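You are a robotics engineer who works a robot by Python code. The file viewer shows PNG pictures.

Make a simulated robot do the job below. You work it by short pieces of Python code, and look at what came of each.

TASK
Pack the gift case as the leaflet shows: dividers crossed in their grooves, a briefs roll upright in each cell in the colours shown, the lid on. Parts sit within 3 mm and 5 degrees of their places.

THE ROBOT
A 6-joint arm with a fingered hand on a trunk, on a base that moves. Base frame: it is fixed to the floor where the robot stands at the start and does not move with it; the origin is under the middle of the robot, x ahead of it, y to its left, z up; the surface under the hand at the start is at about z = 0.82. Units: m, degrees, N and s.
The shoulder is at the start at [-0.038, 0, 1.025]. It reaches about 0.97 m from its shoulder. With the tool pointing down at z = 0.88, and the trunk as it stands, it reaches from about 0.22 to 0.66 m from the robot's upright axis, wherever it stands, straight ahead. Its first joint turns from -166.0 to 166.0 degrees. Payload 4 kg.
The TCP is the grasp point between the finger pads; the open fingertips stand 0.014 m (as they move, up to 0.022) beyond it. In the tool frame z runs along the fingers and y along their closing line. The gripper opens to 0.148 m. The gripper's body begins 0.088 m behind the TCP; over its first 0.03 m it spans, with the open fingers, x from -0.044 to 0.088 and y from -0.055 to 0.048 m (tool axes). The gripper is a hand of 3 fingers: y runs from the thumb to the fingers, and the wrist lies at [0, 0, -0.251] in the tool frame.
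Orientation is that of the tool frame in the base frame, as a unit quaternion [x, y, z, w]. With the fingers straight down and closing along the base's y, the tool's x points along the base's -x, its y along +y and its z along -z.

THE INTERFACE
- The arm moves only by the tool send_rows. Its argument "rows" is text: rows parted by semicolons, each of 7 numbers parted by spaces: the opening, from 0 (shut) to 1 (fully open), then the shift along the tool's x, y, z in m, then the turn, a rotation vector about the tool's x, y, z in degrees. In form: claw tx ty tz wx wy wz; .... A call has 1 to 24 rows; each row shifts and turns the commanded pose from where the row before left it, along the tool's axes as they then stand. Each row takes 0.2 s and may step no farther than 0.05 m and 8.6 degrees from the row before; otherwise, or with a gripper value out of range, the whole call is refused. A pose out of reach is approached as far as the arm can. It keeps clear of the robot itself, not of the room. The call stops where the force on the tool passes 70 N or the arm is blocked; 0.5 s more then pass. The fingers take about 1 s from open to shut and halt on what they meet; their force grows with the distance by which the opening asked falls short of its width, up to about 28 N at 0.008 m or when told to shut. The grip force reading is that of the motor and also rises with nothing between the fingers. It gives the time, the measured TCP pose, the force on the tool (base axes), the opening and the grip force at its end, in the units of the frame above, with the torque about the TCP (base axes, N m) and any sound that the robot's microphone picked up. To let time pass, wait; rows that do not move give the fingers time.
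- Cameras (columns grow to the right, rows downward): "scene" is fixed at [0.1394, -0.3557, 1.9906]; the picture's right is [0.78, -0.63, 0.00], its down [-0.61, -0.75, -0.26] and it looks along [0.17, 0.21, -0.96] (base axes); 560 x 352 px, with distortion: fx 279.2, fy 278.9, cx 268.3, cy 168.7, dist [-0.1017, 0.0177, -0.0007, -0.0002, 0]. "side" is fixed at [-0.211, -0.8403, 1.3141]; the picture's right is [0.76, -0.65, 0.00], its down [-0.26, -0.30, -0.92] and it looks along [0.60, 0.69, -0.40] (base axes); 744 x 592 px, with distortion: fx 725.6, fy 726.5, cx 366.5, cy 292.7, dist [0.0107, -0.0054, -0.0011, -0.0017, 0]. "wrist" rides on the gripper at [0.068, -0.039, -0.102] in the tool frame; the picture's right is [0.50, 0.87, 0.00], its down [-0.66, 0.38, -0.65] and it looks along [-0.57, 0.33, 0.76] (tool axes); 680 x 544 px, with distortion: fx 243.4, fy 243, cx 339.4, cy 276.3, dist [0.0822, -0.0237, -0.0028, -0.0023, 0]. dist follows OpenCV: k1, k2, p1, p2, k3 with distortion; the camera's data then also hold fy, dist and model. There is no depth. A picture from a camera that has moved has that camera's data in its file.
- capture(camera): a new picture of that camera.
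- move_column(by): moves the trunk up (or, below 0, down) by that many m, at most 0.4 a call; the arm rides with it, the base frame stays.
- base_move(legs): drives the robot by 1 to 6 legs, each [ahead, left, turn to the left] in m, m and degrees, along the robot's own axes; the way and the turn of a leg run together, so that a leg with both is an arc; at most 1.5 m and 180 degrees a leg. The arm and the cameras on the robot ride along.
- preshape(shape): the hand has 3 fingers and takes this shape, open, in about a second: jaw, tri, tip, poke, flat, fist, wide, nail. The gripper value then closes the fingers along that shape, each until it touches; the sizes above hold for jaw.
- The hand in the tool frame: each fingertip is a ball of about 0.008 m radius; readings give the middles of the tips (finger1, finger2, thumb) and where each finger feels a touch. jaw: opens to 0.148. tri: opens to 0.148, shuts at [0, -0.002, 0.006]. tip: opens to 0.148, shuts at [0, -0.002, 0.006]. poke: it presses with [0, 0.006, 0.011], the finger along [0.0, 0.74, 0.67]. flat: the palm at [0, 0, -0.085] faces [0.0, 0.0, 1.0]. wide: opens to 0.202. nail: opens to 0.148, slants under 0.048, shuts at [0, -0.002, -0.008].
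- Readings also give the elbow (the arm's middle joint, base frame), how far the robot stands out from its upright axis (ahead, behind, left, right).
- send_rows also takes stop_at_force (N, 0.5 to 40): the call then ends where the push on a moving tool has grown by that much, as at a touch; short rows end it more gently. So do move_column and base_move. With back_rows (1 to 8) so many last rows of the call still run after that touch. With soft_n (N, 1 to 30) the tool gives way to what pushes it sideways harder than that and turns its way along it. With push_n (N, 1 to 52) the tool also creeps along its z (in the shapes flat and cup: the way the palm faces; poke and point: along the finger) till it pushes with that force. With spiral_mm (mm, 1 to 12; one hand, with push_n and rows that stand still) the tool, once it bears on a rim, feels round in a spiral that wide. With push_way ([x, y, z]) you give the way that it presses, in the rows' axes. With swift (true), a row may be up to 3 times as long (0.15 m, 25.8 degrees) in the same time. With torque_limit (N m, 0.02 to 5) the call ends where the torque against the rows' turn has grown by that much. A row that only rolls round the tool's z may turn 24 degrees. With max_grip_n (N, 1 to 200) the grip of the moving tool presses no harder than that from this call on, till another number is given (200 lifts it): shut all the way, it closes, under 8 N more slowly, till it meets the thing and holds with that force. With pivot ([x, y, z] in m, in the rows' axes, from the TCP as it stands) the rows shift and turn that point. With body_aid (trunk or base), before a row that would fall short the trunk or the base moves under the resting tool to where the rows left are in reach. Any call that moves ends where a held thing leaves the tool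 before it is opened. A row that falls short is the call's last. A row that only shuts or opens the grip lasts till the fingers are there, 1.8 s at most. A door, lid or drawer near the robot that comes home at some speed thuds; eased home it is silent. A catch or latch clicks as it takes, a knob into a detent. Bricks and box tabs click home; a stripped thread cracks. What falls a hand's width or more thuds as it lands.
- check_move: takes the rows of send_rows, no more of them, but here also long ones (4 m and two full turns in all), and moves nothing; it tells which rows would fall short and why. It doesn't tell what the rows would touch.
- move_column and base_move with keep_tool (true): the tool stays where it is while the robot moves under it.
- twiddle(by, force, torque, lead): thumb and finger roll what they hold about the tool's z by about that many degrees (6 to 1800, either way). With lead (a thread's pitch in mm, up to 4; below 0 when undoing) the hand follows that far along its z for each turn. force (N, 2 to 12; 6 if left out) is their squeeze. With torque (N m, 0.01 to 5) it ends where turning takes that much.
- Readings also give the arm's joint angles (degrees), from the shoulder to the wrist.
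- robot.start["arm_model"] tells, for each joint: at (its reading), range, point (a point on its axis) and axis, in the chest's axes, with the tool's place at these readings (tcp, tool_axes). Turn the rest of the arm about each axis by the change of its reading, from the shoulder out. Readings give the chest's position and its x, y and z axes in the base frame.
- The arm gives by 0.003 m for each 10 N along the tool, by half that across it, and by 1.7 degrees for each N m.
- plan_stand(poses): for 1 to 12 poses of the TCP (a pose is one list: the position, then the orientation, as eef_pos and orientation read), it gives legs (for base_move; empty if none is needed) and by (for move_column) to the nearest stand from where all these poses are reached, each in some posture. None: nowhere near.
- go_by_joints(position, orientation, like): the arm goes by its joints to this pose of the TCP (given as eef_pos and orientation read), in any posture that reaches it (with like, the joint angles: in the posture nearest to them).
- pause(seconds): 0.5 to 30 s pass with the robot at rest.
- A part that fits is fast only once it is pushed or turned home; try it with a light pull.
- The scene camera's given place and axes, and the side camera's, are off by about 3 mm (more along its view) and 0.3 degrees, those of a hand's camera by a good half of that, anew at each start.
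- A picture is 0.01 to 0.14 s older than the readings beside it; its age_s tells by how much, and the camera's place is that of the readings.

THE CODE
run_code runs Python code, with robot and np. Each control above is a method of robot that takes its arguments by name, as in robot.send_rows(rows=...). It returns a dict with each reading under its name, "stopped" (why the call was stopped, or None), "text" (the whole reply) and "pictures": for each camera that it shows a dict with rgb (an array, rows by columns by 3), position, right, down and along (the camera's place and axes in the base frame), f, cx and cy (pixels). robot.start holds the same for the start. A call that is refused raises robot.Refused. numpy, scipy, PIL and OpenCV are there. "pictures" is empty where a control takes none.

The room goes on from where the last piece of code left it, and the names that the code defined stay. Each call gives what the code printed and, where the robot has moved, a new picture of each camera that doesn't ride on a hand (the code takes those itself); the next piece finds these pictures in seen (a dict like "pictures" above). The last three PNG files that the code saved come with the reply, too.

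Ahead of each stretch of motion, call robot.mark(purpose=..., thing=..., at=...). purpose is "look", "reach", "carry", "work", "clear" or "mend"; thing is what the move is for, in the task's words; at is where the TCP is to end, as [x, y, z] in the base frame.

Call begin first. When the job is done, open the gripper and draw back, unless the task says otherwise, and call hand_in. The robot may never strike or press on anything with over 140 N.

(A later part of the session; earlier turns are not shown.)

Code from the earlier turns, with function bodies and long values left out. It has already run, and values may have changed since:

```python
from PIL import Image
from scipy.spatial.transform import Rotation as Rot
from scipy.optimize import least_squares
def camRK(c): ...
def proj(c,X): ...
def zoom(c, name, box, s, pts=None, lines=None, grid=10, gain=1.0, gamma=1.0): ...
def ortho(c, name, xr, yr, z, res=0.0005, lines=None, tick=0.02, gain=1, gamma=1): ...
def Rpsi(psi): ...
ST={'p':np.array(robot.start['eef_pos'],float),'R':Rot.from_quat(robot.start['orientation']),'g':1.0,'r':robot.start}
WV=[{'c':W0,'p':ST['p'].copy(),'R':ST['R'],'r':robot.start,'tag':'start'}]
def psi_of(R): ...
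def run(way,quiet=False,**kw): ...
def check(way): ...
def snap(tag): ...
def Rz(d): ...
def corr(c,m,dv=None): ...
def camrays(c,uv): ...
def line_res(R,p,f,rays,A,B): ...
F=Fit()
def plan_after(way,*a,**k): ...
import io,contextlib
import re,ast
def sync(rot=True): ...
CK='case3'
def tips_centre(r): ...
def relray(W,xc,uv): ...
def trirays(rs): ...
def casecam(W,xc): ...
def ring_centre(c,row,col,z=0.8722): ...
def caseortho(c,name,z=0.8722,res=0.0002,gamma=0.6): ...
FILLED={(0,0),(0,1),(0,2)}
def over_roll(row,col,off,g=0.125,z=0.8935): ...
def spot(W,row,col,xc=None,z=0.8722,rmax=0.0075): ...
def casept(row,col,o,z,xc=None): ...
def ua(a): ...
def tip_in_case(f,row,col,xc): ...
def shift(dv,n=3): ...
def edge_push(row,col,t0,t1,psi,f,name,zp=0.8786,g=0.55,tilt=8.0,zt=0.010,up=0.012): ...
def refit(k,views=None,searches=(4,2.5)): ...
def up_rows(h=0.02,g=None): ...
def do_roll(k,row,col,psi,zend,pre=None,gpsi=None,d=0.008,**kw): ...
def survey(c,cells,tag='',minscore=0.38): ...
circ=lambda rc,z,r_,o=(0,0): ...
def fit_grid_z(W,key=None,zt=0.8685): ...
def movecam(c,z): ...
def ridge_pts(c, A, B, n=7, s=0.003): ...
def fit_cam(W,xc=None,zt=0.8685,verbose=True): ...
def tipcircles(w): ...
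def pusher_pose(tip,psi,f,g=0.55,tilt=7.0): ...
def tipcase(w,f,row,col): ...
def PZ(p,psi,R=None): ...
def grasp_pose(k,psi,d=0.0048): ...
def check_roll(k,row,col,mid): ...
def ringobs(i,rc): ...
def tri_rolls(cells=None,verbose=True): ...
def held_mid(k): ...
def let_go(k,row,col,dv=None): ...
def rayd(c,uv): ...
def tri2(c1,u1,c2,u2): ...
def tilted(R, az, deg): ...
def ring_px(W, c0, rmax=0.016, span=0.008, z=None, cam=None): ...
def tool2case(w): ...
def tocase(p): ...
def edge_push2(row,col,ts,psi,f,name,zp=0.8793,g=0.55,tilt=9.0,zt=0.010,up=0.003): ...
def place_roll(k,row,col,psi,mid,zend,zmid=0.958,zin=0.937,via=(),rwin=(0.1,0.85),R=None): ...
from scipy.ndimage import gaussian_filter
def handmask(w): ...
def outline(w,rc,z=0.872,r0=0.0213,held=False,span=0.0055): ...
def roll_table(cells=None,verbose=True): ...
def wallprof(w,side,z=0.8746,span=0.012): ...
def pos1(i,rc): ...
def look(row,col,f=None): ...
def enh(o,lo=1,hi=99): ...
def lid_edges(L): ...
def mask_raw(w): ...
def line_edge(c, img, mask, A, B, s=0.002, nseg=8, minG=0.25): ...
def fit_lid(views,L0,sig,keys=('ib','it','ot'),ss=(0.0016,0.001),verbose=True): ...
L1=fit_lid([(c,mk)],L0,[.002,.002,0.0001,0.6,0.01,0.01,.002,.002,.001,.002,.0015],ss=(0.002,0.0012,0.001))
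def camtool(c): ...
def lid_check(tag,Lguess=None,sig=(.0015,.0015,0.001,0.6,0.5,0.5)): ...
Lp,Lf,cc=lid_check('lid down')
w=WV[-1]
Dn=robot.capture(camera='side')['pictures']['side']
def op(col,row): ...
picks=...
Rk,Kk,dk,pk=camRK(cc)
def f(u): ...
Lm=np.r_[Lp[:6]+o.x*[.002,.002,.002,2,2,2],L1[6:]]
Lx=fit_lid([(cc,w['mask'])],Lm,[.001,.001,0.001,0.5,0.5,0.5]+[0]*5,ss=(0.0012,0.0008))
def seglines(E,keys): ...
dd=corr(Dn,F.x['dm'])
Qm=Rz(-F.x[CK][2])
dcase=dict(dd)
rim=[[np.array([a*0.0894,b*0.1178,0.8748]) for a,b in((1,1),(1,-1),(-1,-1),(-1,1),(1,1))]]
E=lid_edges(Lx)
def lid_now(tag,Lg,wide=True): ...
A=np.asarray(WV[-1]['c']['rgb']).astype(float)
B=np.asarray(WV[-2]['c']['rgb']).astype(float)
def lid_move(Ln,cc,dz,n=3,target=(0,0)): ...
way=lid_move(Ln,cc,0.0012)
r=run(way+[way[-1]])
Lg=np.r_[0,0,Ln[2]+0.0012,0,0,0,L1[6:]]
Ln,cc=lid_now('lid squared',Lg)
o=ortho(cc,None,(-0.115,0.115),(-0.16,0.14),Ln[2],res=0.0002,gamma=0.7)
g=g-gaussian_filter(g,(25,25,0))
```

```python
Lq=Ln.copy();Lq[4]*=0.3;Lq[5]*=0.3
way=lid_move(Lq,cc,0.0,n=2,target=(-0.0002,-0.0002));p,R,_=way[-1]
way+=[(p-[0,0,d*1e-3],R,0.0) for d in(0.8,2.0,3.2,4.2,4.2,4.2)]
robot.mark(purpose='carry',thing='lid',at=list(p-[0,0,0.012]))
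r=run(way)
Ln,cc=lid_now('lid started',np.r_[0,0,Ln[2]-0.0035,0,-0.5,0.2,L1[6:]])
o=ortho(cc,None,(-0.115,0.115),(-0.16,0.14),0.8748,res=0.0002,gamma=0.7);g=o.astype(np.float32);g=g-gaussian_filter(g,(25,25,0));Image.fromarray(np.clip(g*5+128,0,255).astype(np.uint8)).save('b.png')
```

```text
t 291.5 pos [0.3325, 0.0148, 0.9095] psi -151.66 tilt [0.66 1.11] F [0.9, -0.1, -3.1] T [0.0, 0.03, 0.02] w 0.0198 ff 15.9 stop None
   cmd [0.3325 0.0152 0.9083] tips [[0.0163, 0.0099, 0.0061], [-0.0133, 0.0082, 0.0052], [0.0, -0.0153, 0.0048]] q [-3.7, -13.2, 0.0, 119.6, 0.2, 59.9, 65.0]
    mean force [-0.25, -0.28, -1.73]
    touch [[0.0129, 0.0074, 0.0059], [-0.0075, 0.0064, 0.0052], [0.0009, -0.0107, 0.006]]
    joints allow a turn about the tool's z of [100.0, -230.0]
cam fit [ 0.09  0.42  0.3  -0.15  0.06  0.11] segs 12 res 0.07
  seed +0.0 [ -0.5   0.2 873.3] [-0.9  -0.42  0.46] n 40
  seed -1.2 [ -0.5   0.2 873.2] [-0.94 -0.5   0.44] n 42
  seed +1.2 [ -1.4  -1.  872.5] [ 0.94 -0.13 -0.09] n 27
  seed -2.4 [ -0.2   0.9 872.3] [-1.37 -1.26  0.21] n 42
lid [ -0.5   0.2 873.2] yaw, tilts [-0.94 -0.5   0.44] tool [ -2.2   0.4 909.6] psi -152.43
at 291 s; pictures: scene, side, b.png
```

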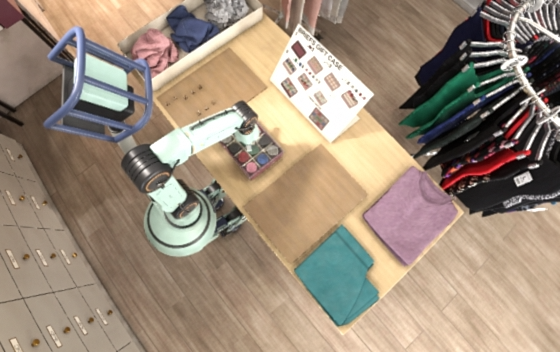

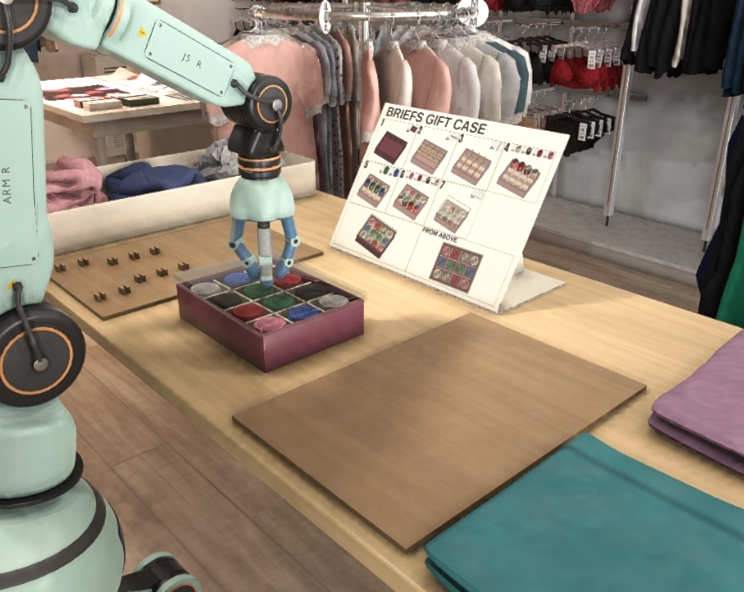

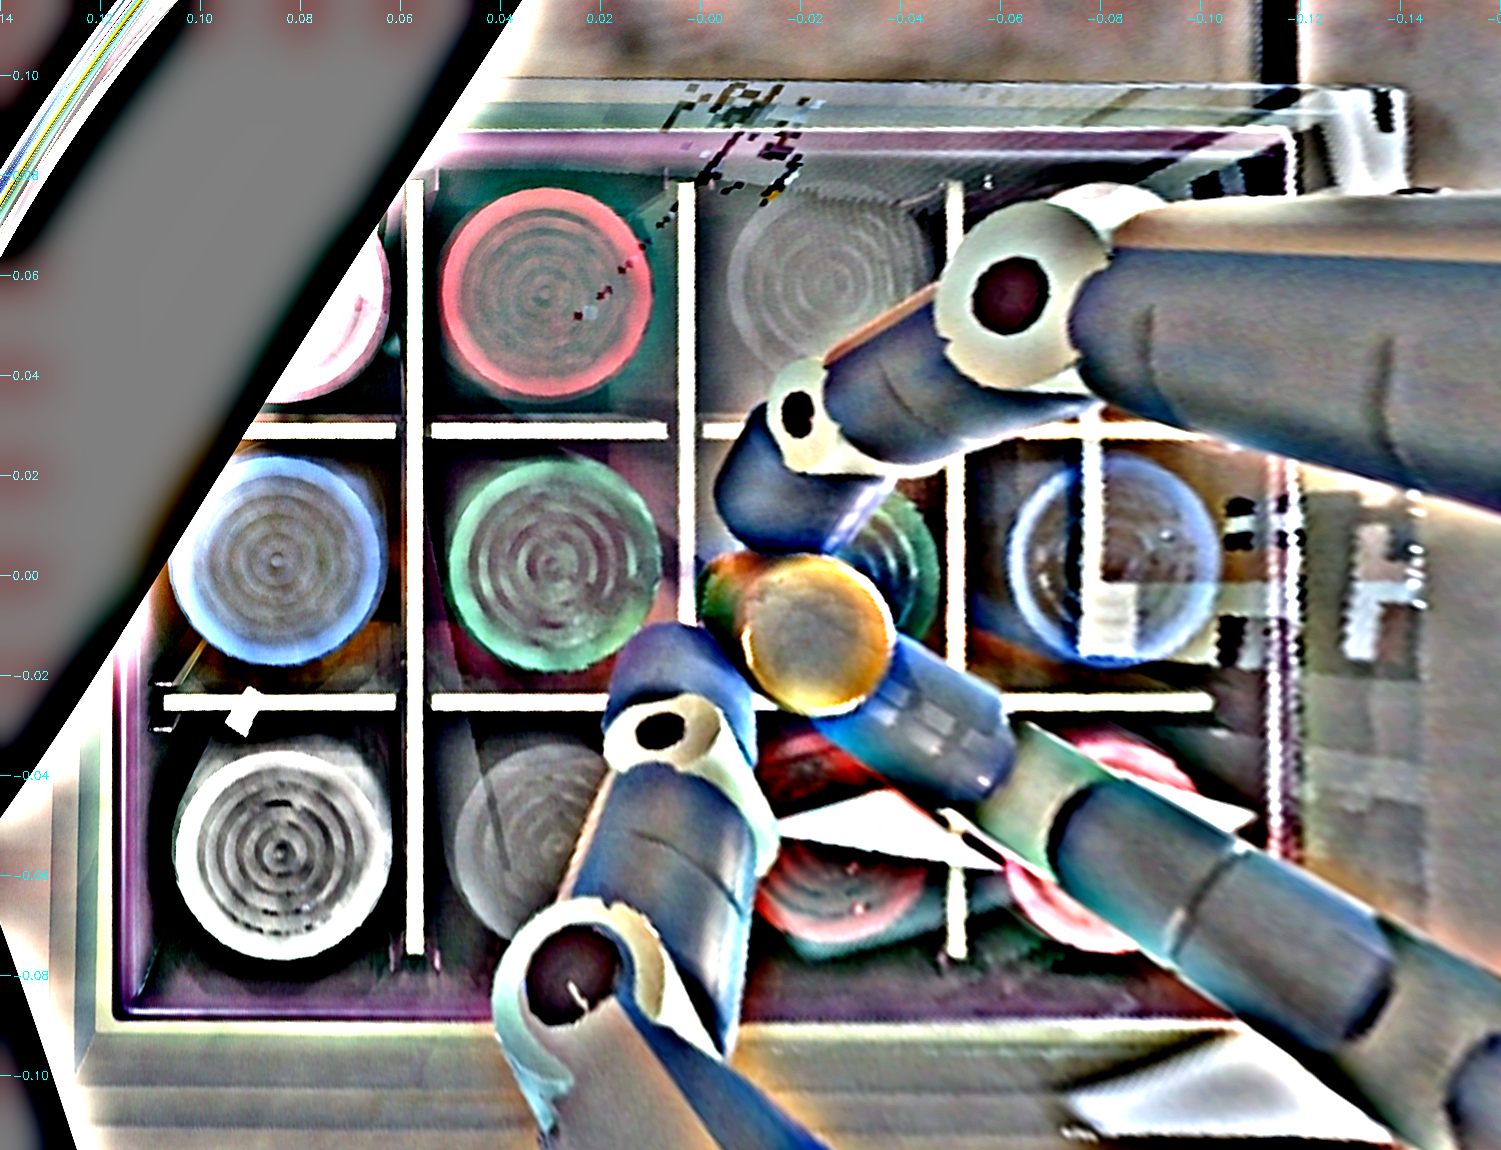

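```python
Lq=Ln.copy();Lq[3]=-0.7;Lq[4]*=0.5;Lq[5]*=0.5
way=lid_move(Lq,cc,0.0,n=2,target=(-0.0001,-0.0002));way[0]=(way[0][0]-[0,0,0.0004],)+way[0][1:];p,R,_=way[-1];way[1]=(p-[0,0,0.0013],R,0.0)
way+=[(p-[0,0,d*1e-3],R,0.0) for d in(2.8,4.5,6.2,7.6,8.8,9.8,10.8,11.8,12.8,13.8)]
r=run(way,stop_at_force=7);print(r['text'][-250:])
Ln,cc=lid_now('lid seated',np.r_[0,0,0.8648,0,0,0,L1[6:]])
o=ortho(cc,None,(-0.115,0.115),(-0.16,0.14),0.8748,res=0.0002,gamma=0.7);g=o.astype(np.float32);g=g-gaussian_filter(g,(25,25,0));Image.fromarray(np.clip(g*5+128,0,255).astype(np.uint8)).save('b.png')
zoom(robot.capture(camera='side')['pictures']['side'],'g.png',(160,220,390,380),6,grid=20)
```

```text
t 294.3 pos [0.3321, 0.0149, 0.8999] psi -150.69 tilt [0.82 1.4 ] F [0.5, -0.8, -1.4] T [0.0, 0.03, -0.01] w 0.0198 ff 15.7 stop stopped in row 12: the force on the tool changed by as much as was asked; the commanded pose now lies on the row's line, as far along as the tool got
   cmd [0.3321 0.0149 0.8999] tips [[0.016, 0.0101, 0.0055], [-0.0128, 0.0065, 0.005], [0.0, -0.0153, 0.0048]] q [-3.3, -12.7, 0.0, 120.7, 0.7, 58.1, 63.3]
    touch [[0.0122, 0.0065, 0.0062], [-0.0069, 0.0062, 0.0058], [0.0011, -0.0111, 0.006]]
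    joints allow a turn about the tool's z of [100.0, -230.0]
    stopped in row 12 the force on the tool changed by as much as was asked; the commanded pose now lies on the row's line, as far along as the tool got
.0058, 0.9291]
chest axes: [[0.974, -0.0035, -0.2265], [0.0036, 1.0, 0.0], [0.2265, -0.0008, 0.974]]
stopped in row 12: the force on the tool changed by as much as was asked; the commanded pose now lies on the row's line, as far along as the tool got
cam fit [-0.01  0.43 -0.72 -0.2   0.03  0.01] segs 12 res 0.08
  seed +0.0 [  0.4  -0.5 864. ] [ 0.01 -0.06 -0.07] n 34
  seed -1.2 [  0.1   1.9 864.7] [-0.37 -0.46 -0.04] n 31
  seed +1.2 [ -0.   -1.  864.8] [ 0.3   0.56 -0.07] n 32
  seed -2.4 [ -0.8   0.  864.7] [-2.43  0.32 -0.06] n 24
lid [  0.4  -0.5 864. ] yaw, tilts [ 0.01 -0.06 -0.07] tool [ -2.1   0.1 900.2] psi -151.37
at 294 s; pictures: scene, side, b.png, g.png
```

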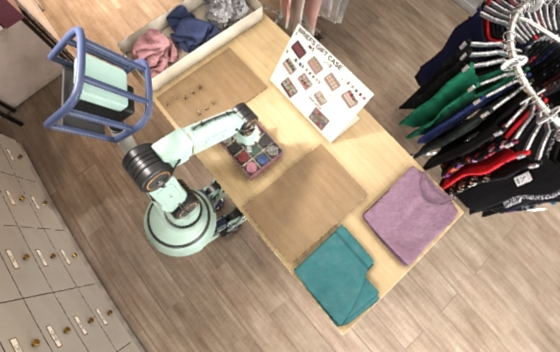

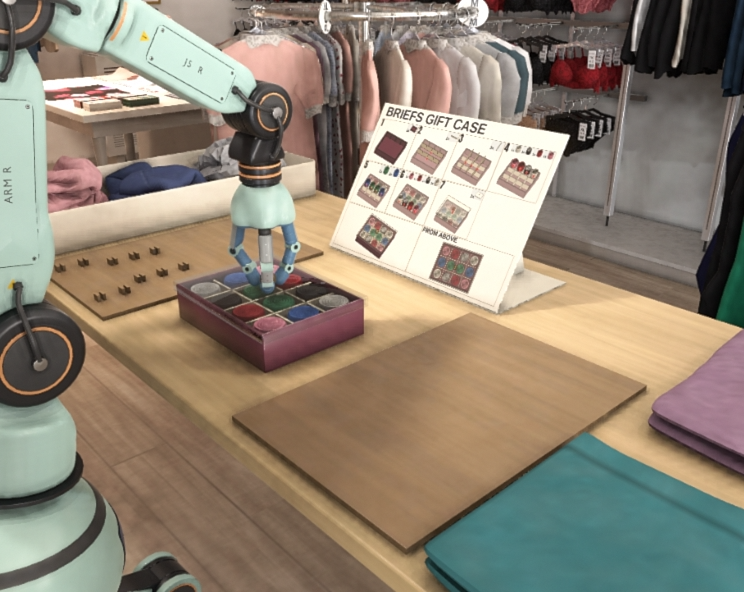

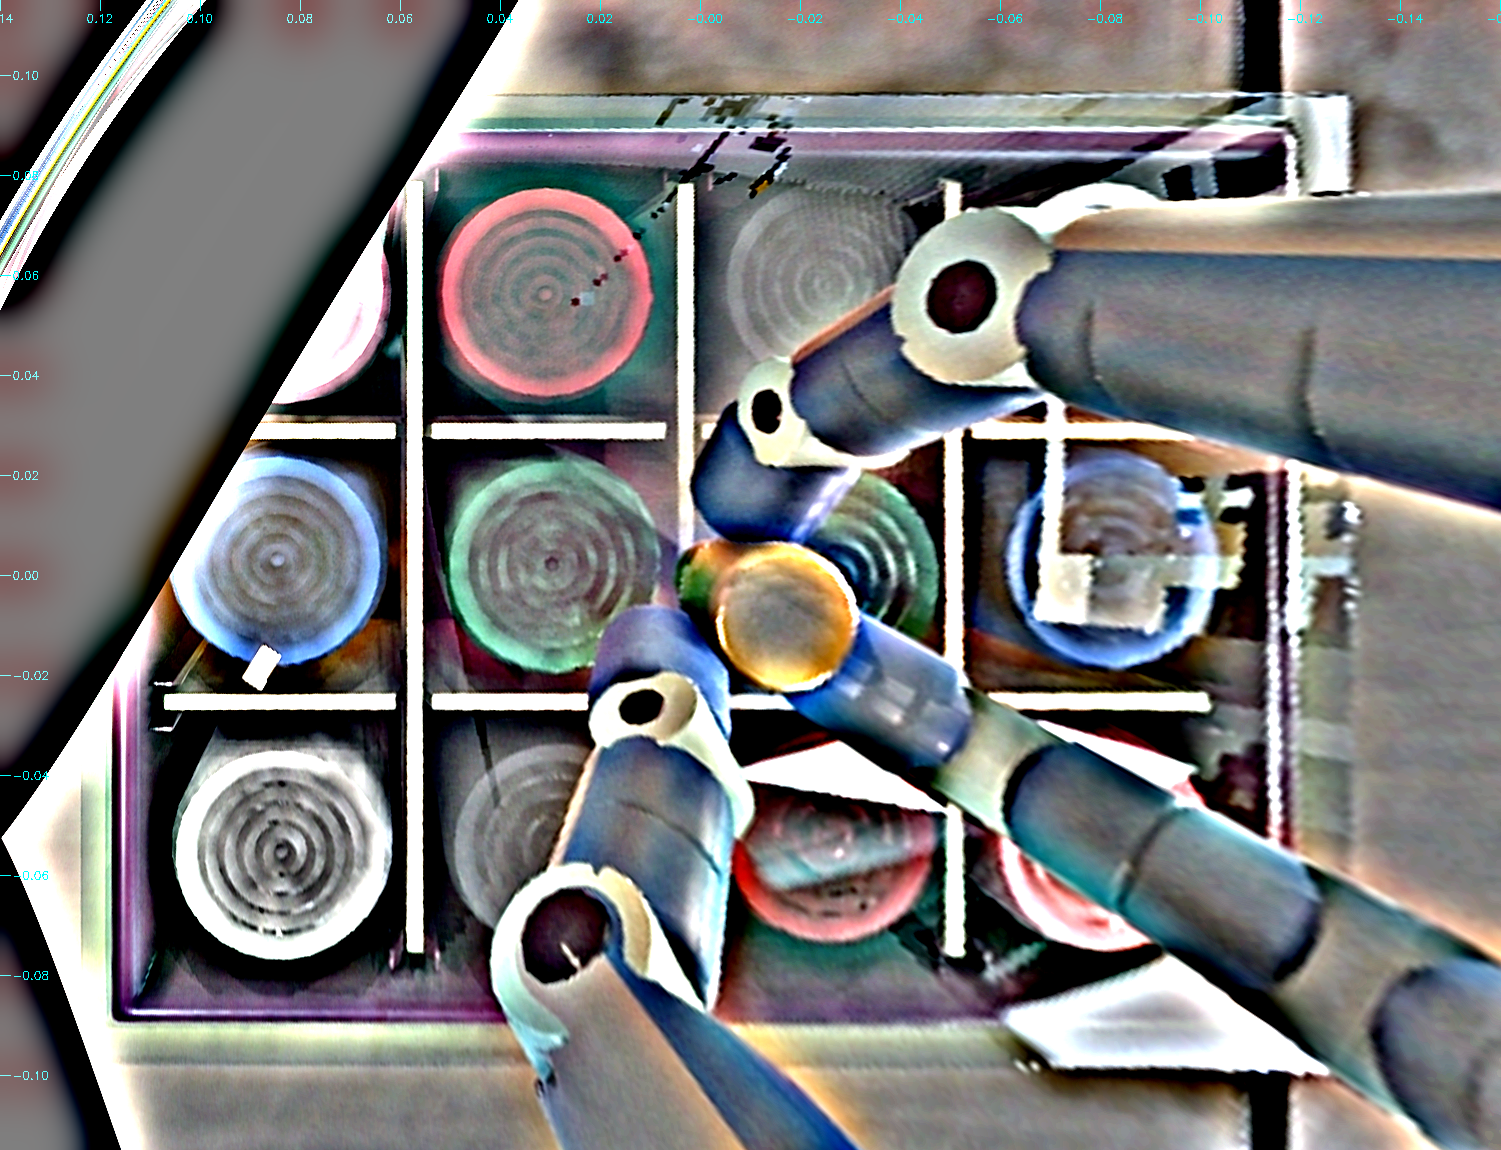

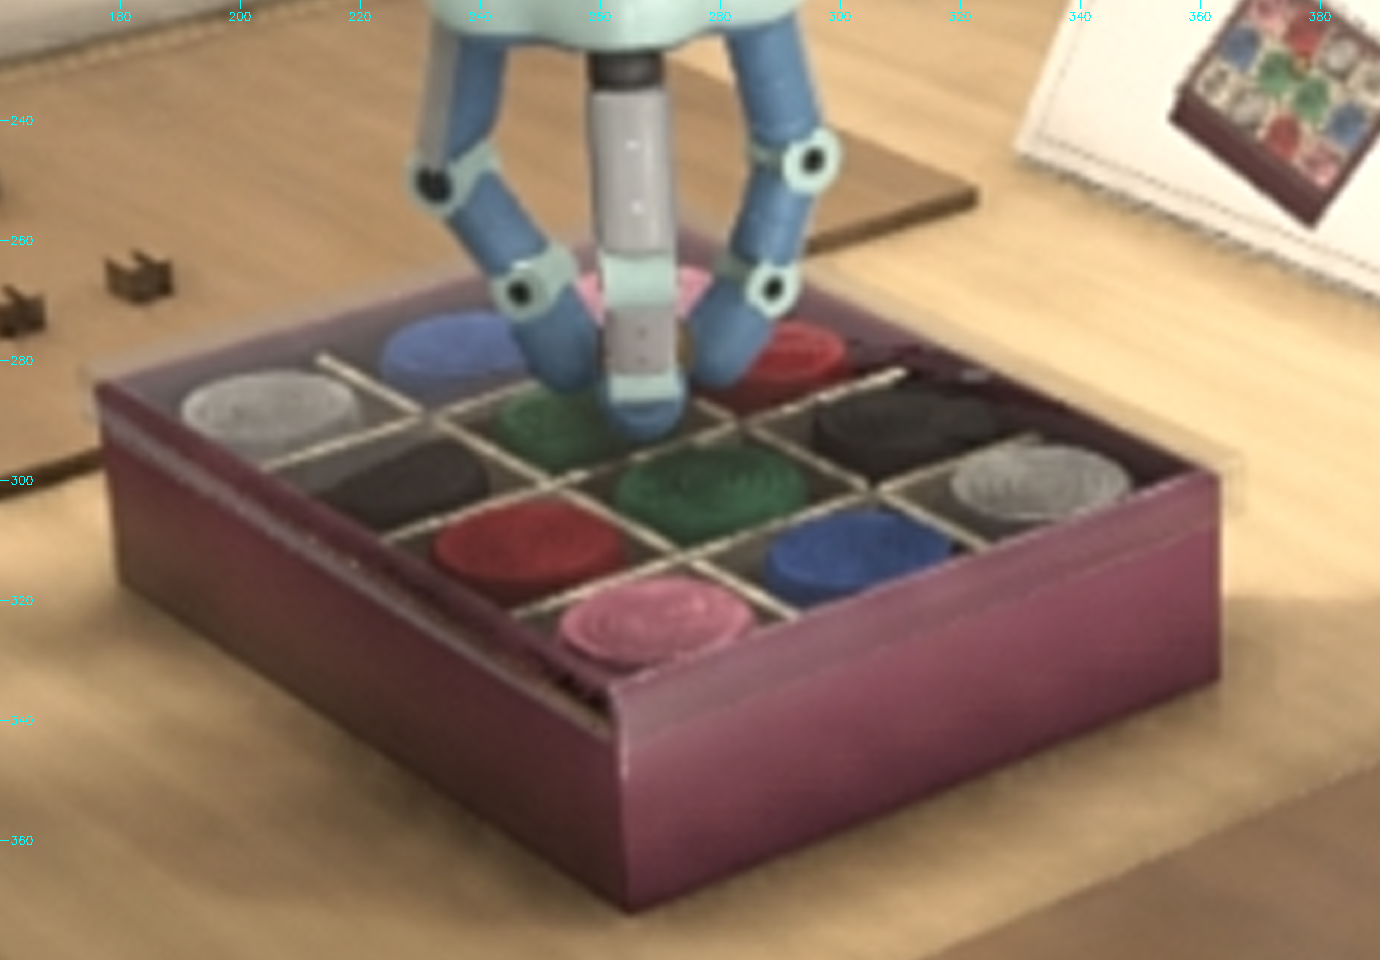

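```python
sync()
robot.mark(purpose='work',thing='lid',at=list(ST['p']-[0,0,0.001]))
r=robot.send_rows(rows='; '.join(['0 0 0 0 0 0 0']*6),push_n=15);ST['r']=r;print(r['text'])
Ln,cc=lid_now('lid pressed',np.r_[0.0004,-0.0005,0.8642,0,0,0,L1[6:]],wide=False)
```

```text
rot off [-0.1383  0.0136 -0.1412]
pos off [ 0.6491  0.1191 -0.6284]
clock: 296.0
eef_pos: [0.3332, 0.0146, 0.9002]
orientation: [0.967, 0.253, 0.012, -0.01]
contact_force: [-1.6, -0.4, 13.1]
mean force: [-1.83, -0.37, 10.95]
torque: [-0.02, -0.01, 0.04]
width: 0.0207
finger_force: 16.4
shape: jaw
fingertips: [[0.0161, 0.0102, 0.0048], [-0.0142, 0.0075, 0.005], [0.0, -0.0153, 0.0048]]
touch: [[0.0118, 0.0066, 0.0062], [-0.0092, 0.0059, 0.005], [0.0001, -0.0102, 0.005]]
joint angles: [-3.4, -12.7, 0.0, 120.9, 0.7, 57.6, 63.4]
elbow: [0.0137, -0.0098, 1.2964]
joints allow a turn about the tool's z of: [100.0, -230.0]
trunk travel left (down, up): [-0.076, 0.241]
robot x, y, heading: [0.0009, -0.0057, -0.1]
stands out: [0.393, 0.317, 0.352, 0.26]
chest position: [-0.0558, -0.0065, 0.9289]
chest axes: [[0.9742, -0.0035, -0.2257], [0.0036, 1.0, 0.0001], [0.2257, -0.0009, 0.9742]]
cam fit [-0.22  2.14 -0.73 -0.18  0.03  0.02] segs 12 res 0.09
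  seed +0.0 [  0.6  -0.6 863.7] [-0.05 -0.1   0.23] n 34
lid [  0.6  -0.6 863.7] yaw, tilts [-0.05 -0.1   0.23] tool [ -2.    0.3 899. ] psi -151.37
at 296 s; pictures: scene, side
```

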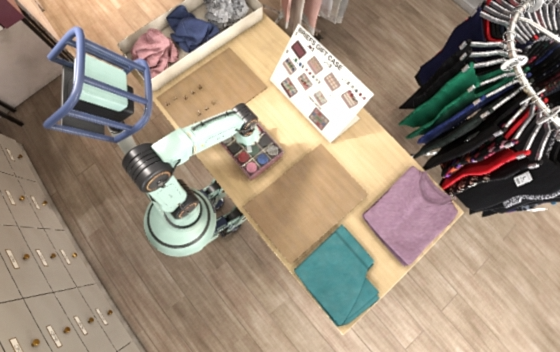

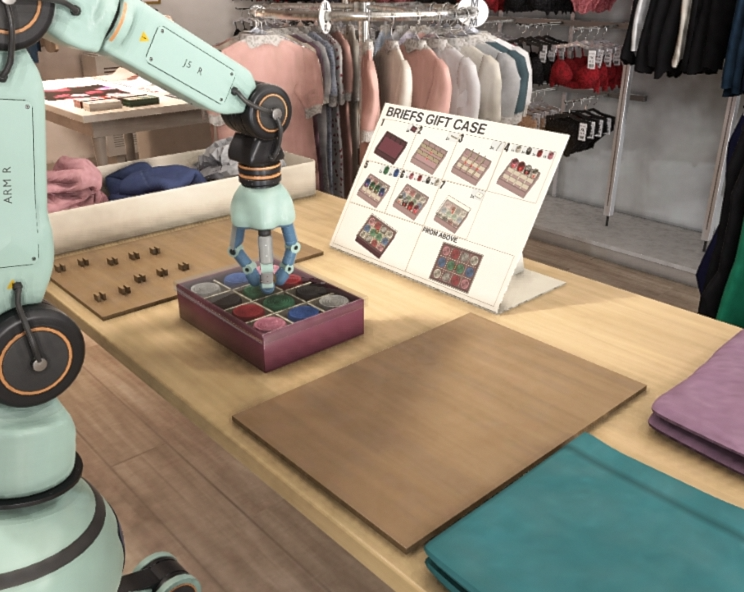

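```python
r=robot.send_rows(rows='; '.join(['0 0 0 0 0 0 0']*5),push_n=26);ST['r']=r;print(r['text'][:520]);print([k_ for k_ in r if k_ not in robot.start], r['stopped'])
Ln,cc=lid_now('lid pressed',np.r_[0.0005,-0.0005,0.8640,0,0,0,L1[6:]],wide=False)
ST['p']=np.array(r['eef_pos'],float);sync()
```

```text
clock: 297.1
eef_pos: [0.3324, 0.0155, 0.897]
orientation: [0.967, 0.253, 0.014, -0.01]
contact_force: [-3.0, -1.7, 21.5]
mean force: [-2.17, -0.47, 19.59]
torque: [0.01, -0.01, -0.01]
width: 0.0217
finger_force: 16.1
shape: jaw
fingertips: [[0.0161, 0.0102, 0.0048], [-0.0128, 0.0072, 0.0039], [0.0, -0.0153, 0.0048]]
touch: [[0.0123, 0.007, 0.004], [-0.0081, 0.0065, 0.004], [0.001, -0.0113, 0.004]]
joint angles: [-3.3, -12.5, 0.0, 121.1, 0.7, 57.1, 63.3]
elbow: [0.0169, -0.0098, 1.2956]
joints allow a turn about th
['mean force', 'touch', "joints allow a turn about the tool's z of"] None
cam fit [ 0.32 -0.79 -0.44 -0.23  0.06  0.01] segs 12 res 0.09
  seed +0.0 [  0.7  -0.5 863.4] [ 0.11  0.38 -0.06] n 33
lid [  0.7  -0.5 863.4] yaw, tilts [ 0.11  0.38 -0.06] tool [ -2.    0.3 897.4] psi -151.36
rot off [0.0049 0.0172 0.0111]
pos off [ 0.4324 -0.2309 -9.5617]
at 297 s; pictures: scene, side
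```

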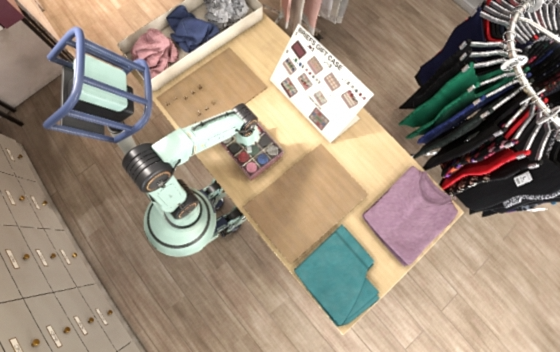

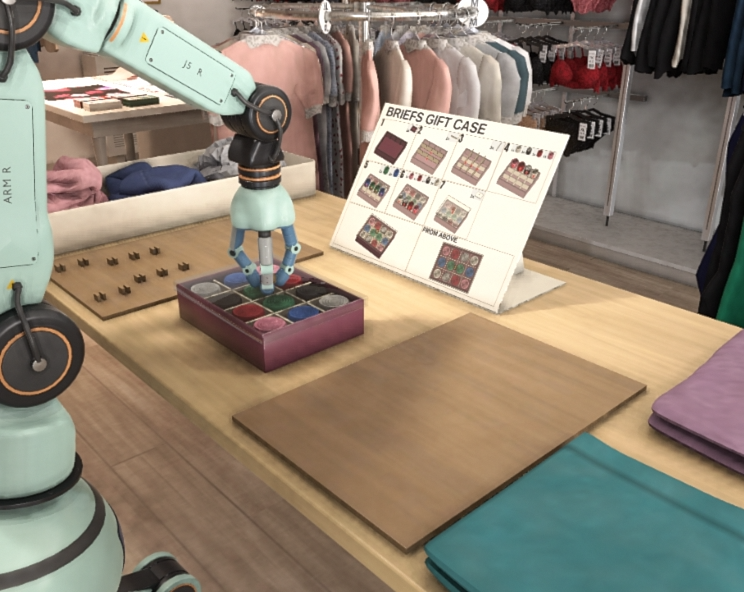

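```python
p=ST['p'].copy();R=ST['R'];z0=0.8985
robot.mark(purpose='clear',thing='lid',at=[0.30,0.015,1.02])
q=np.r_[p[:2],z0]
way=[(np.r_[p[:2],p[2]+(z0-p[2])*s],R,0.0) for s in(0.4,0.8,1.0,1.0)]+[(q,R,0.26),(q+[0,0,0.004],R,0.32)]
way=plan_after(way,[q+[0,0,0.05],[0.30,0.015,1.02]],Rpsi(psi_of(R)),1.0,rwin=(0.2,1),gwin=(0.0,0.9),vmax=0.04,acc=0.4)
assert check(way);r=run(way)
W=snap('final');w=WV[-1];w['cc']=cc=fit_cam(W);w['mask']=handmask(w)
Lfin=fit_lid([(cc,w['mask'])],np.r_[0.0005,-0.0005,0.8642,0,0,0,L1[6:]],[.0012,.0012,0.001,0.5,0.4,0.4]+[0]*5,keys=('ot','it'),ss=(0.0012,0.0008))
print([(rc,pos1(len(WV)-1,rc)) for rc in sorted(FILLED)])
ortho(cc,'a.png',(-0.11,0.11),(-0.14,0.14),0.872,res=0.00025,gamma=0.7,lines=[[np.array([(1-r_)*0.0567+0.003*np.cos(t),(1.5-c_)*0.0567+0.003*np.sin(t),0]) for t in np.linspace(0,6.284,24)] for r_ in range(3) for c_ in range(4)])
zoom(robot.capture(camera='side')['pictures']['side'],'g.png',(160,200,520,380),4,grid=40)
```

```text
12 rows: every row is in reach
t 300.6 pos [0.2996, 0.0164, 1.0198] psi -150.56 tilt [ 0.36 -0.02] F [0.8, -0.1, 0.4] T [-0.05, 0.0, -0.01] w 0.1473 ff 0.0 stop None
   cmd [0.3   0.015 1.02 ] tips [[0.0713, 0.0407, 0.0068], [-0.0712, 0.0403, 0.0056], [-0.0006, -0.0824, 0.0058]] q [-5.7, -22.1, 0.0, 109.9, -1.4, 79.0, 66.2]
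    joints allow a turn about the tool's z of [100.0, -230.0]
cam fit [ 0.34  1.37 -0.17 -0.09  0.   -0.07] segs 17 res 0.11
lid [0.0006 0.0001 0.8644] yaw -0.09 tilt -0.03 -0.11 dims [ 91.4 120.1   2.4  10.4   4.8]
   [(('it', '+x'), 4, -0.1), (('it', '-x'), 4, -0.0), (('it', '+y'), 2, 0.1), (('ot', '+x'), 4, 0.1), (('ot', '-x'), 7, 0.0), (('ot', '+y'), 2, -0.3), (('ot', '-y'), 7, 0.0)]
[((0, 0), None), ((0, 1), (array([0.6, 1.4]), 116)), ((0, 2), (array([ 2. , -0.3]), 87)), ((0, 3), (array([1.4, 0.3]), 88)), ((1, 0), (array([2. , 0.4]), 65)), ((1, 1), (array([1. , 0.1]), 83)), ((1, 2), (array([-1.8, -1.2]), 64)), ((1, 3), (array([ 1.6, -1.6]), 104)), ((2, 0), (array([-2. , -0.3]), 73)), ((2, 1), (array([-0.4, -0.9]), 115)), ((2, 2), (array([2., 0.]), 98)), ((2, 3), (array([ 0.1, -0.1]), 80))]
at 301 s; pictures: scene, side, a.png, g.png
```

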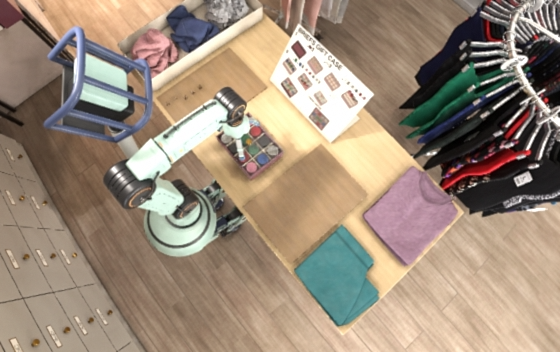

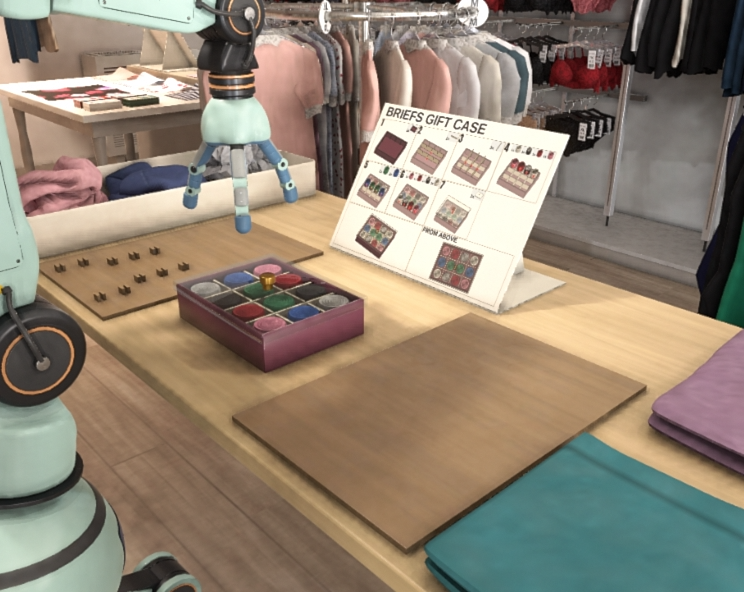

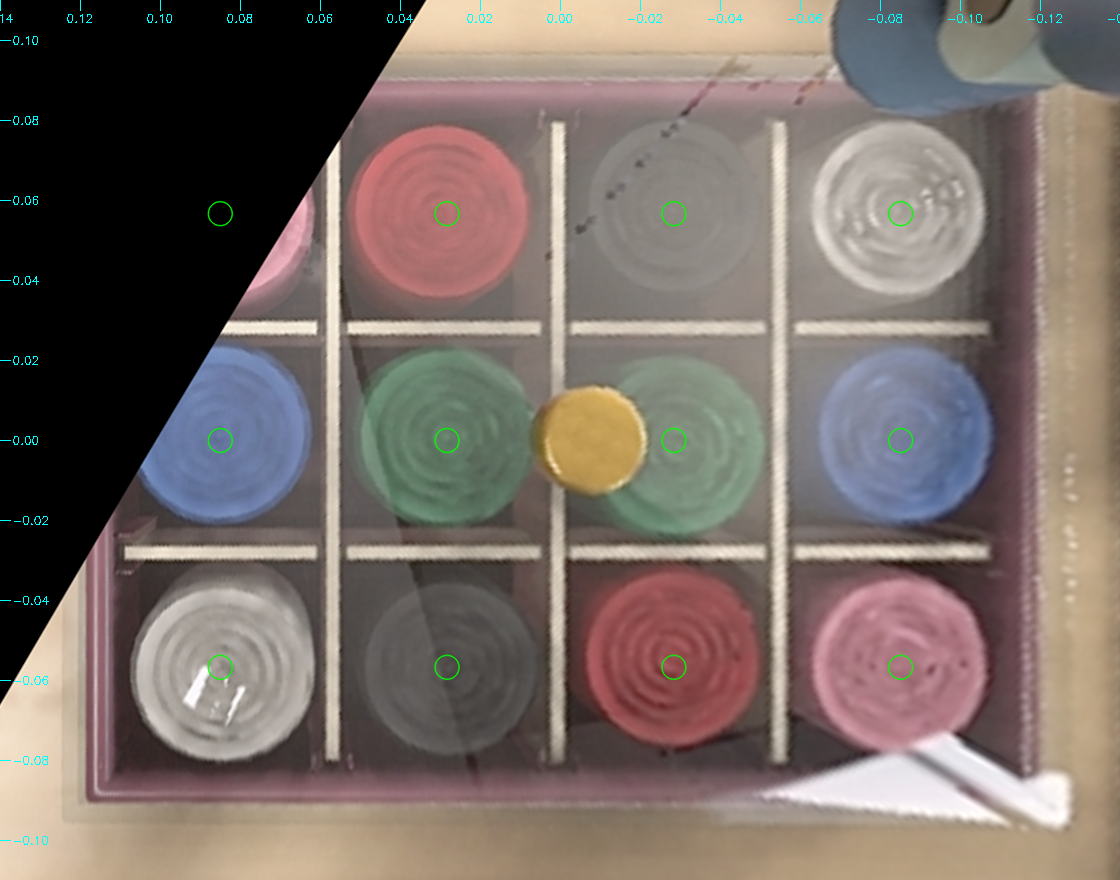

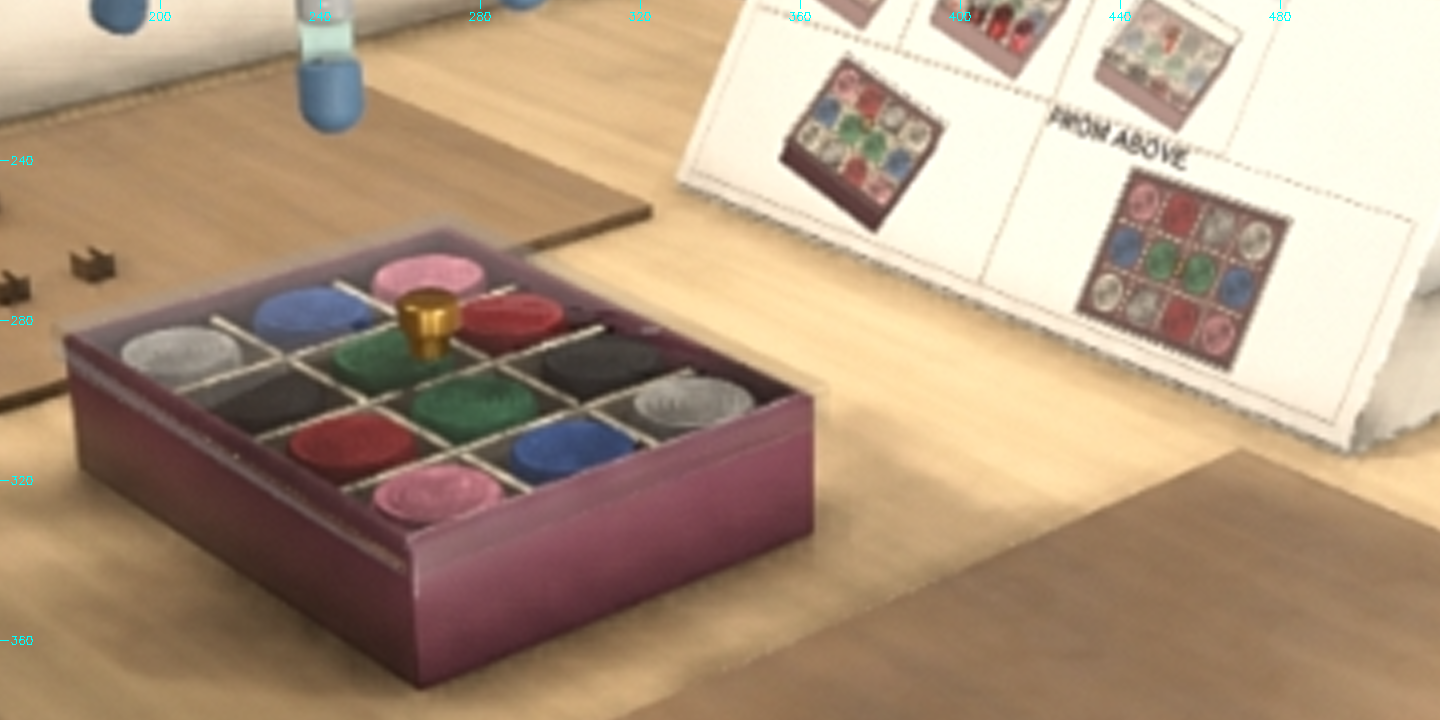

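```python
from PIL import Image
for cam in ["scene","side","wrist"]:
    r = robot.capture(camera=cam)
    p = r["pictures"][cam]
    im = Image.fromarray(np.asarray(p["rgb"]).astype(np.uint8))
    im = im.resize((im.width*2, im.height*2), Image.LANCZOS)
    im.save(f"final_{cam}.png")
print(r["text"][:1200])
```

```text
taken
at 301 s; pictures: final_scene.png, final_side.png, final_wrist.png
```

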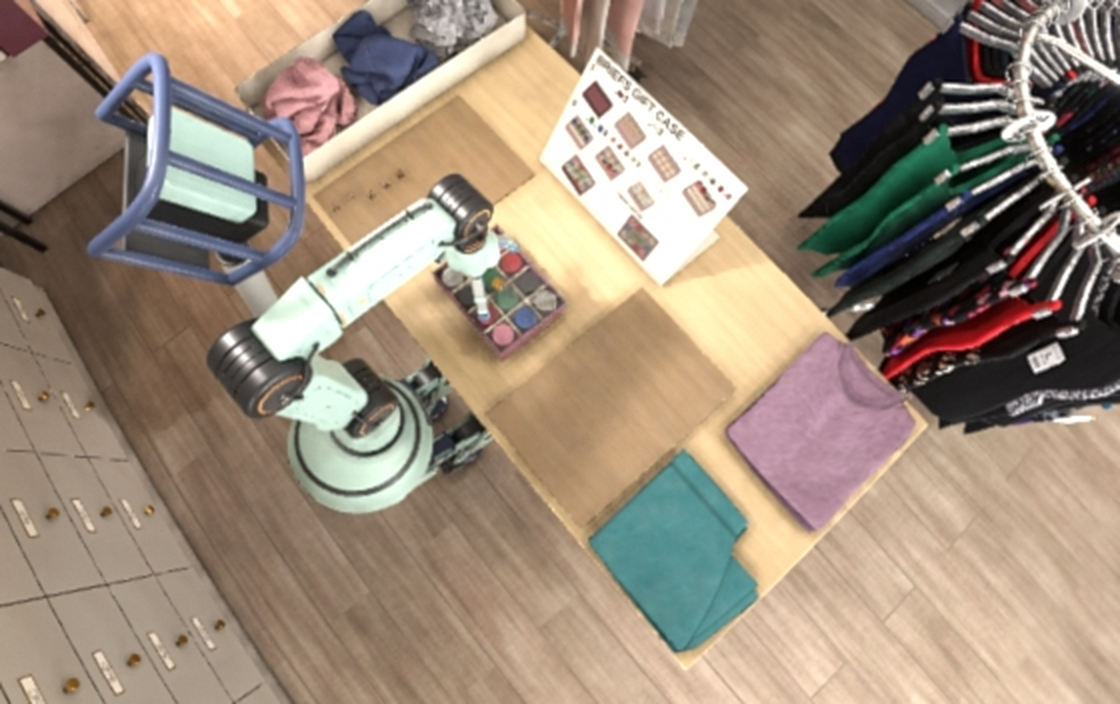

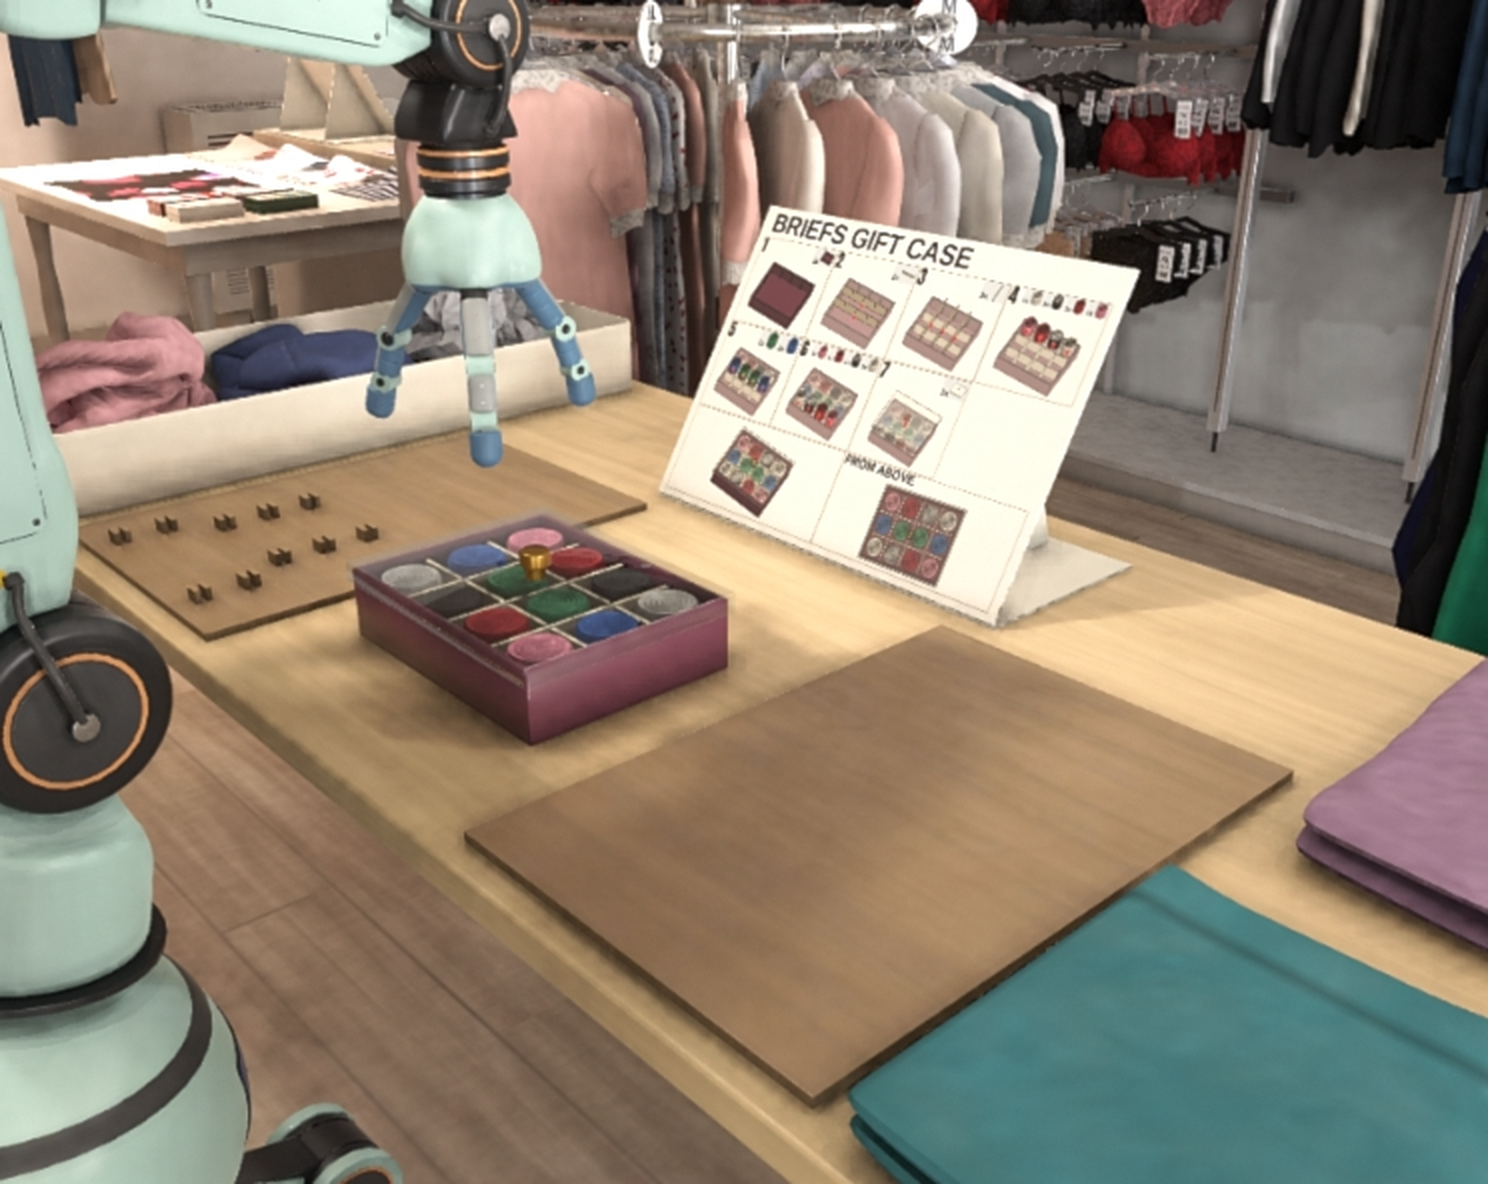

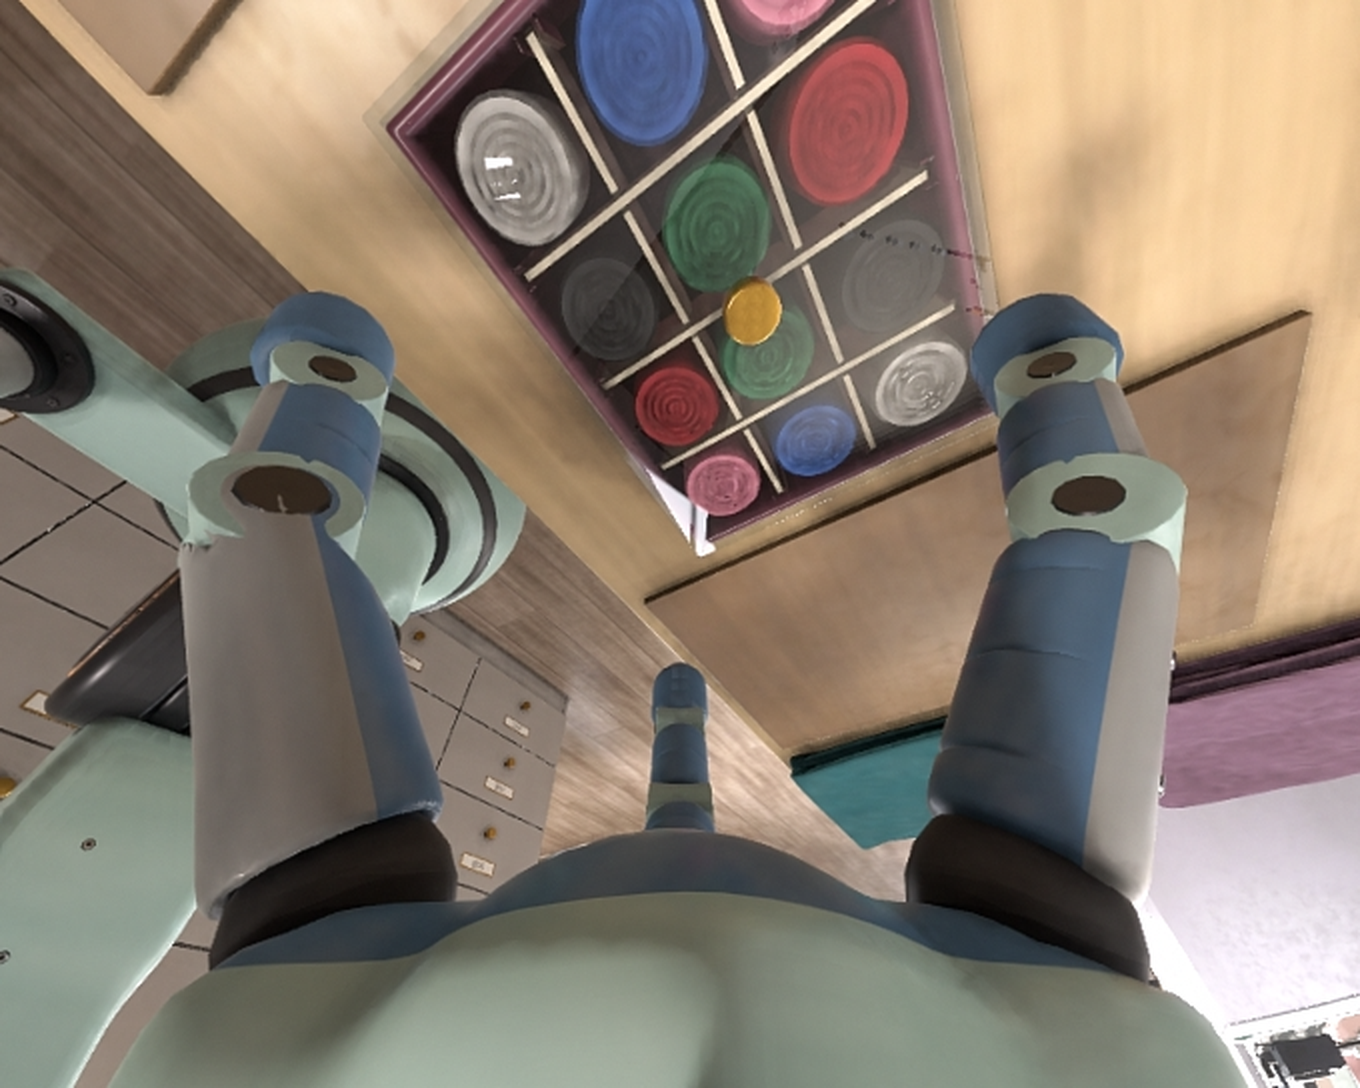

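Request:
hand_in()

```text
Handed in.
```

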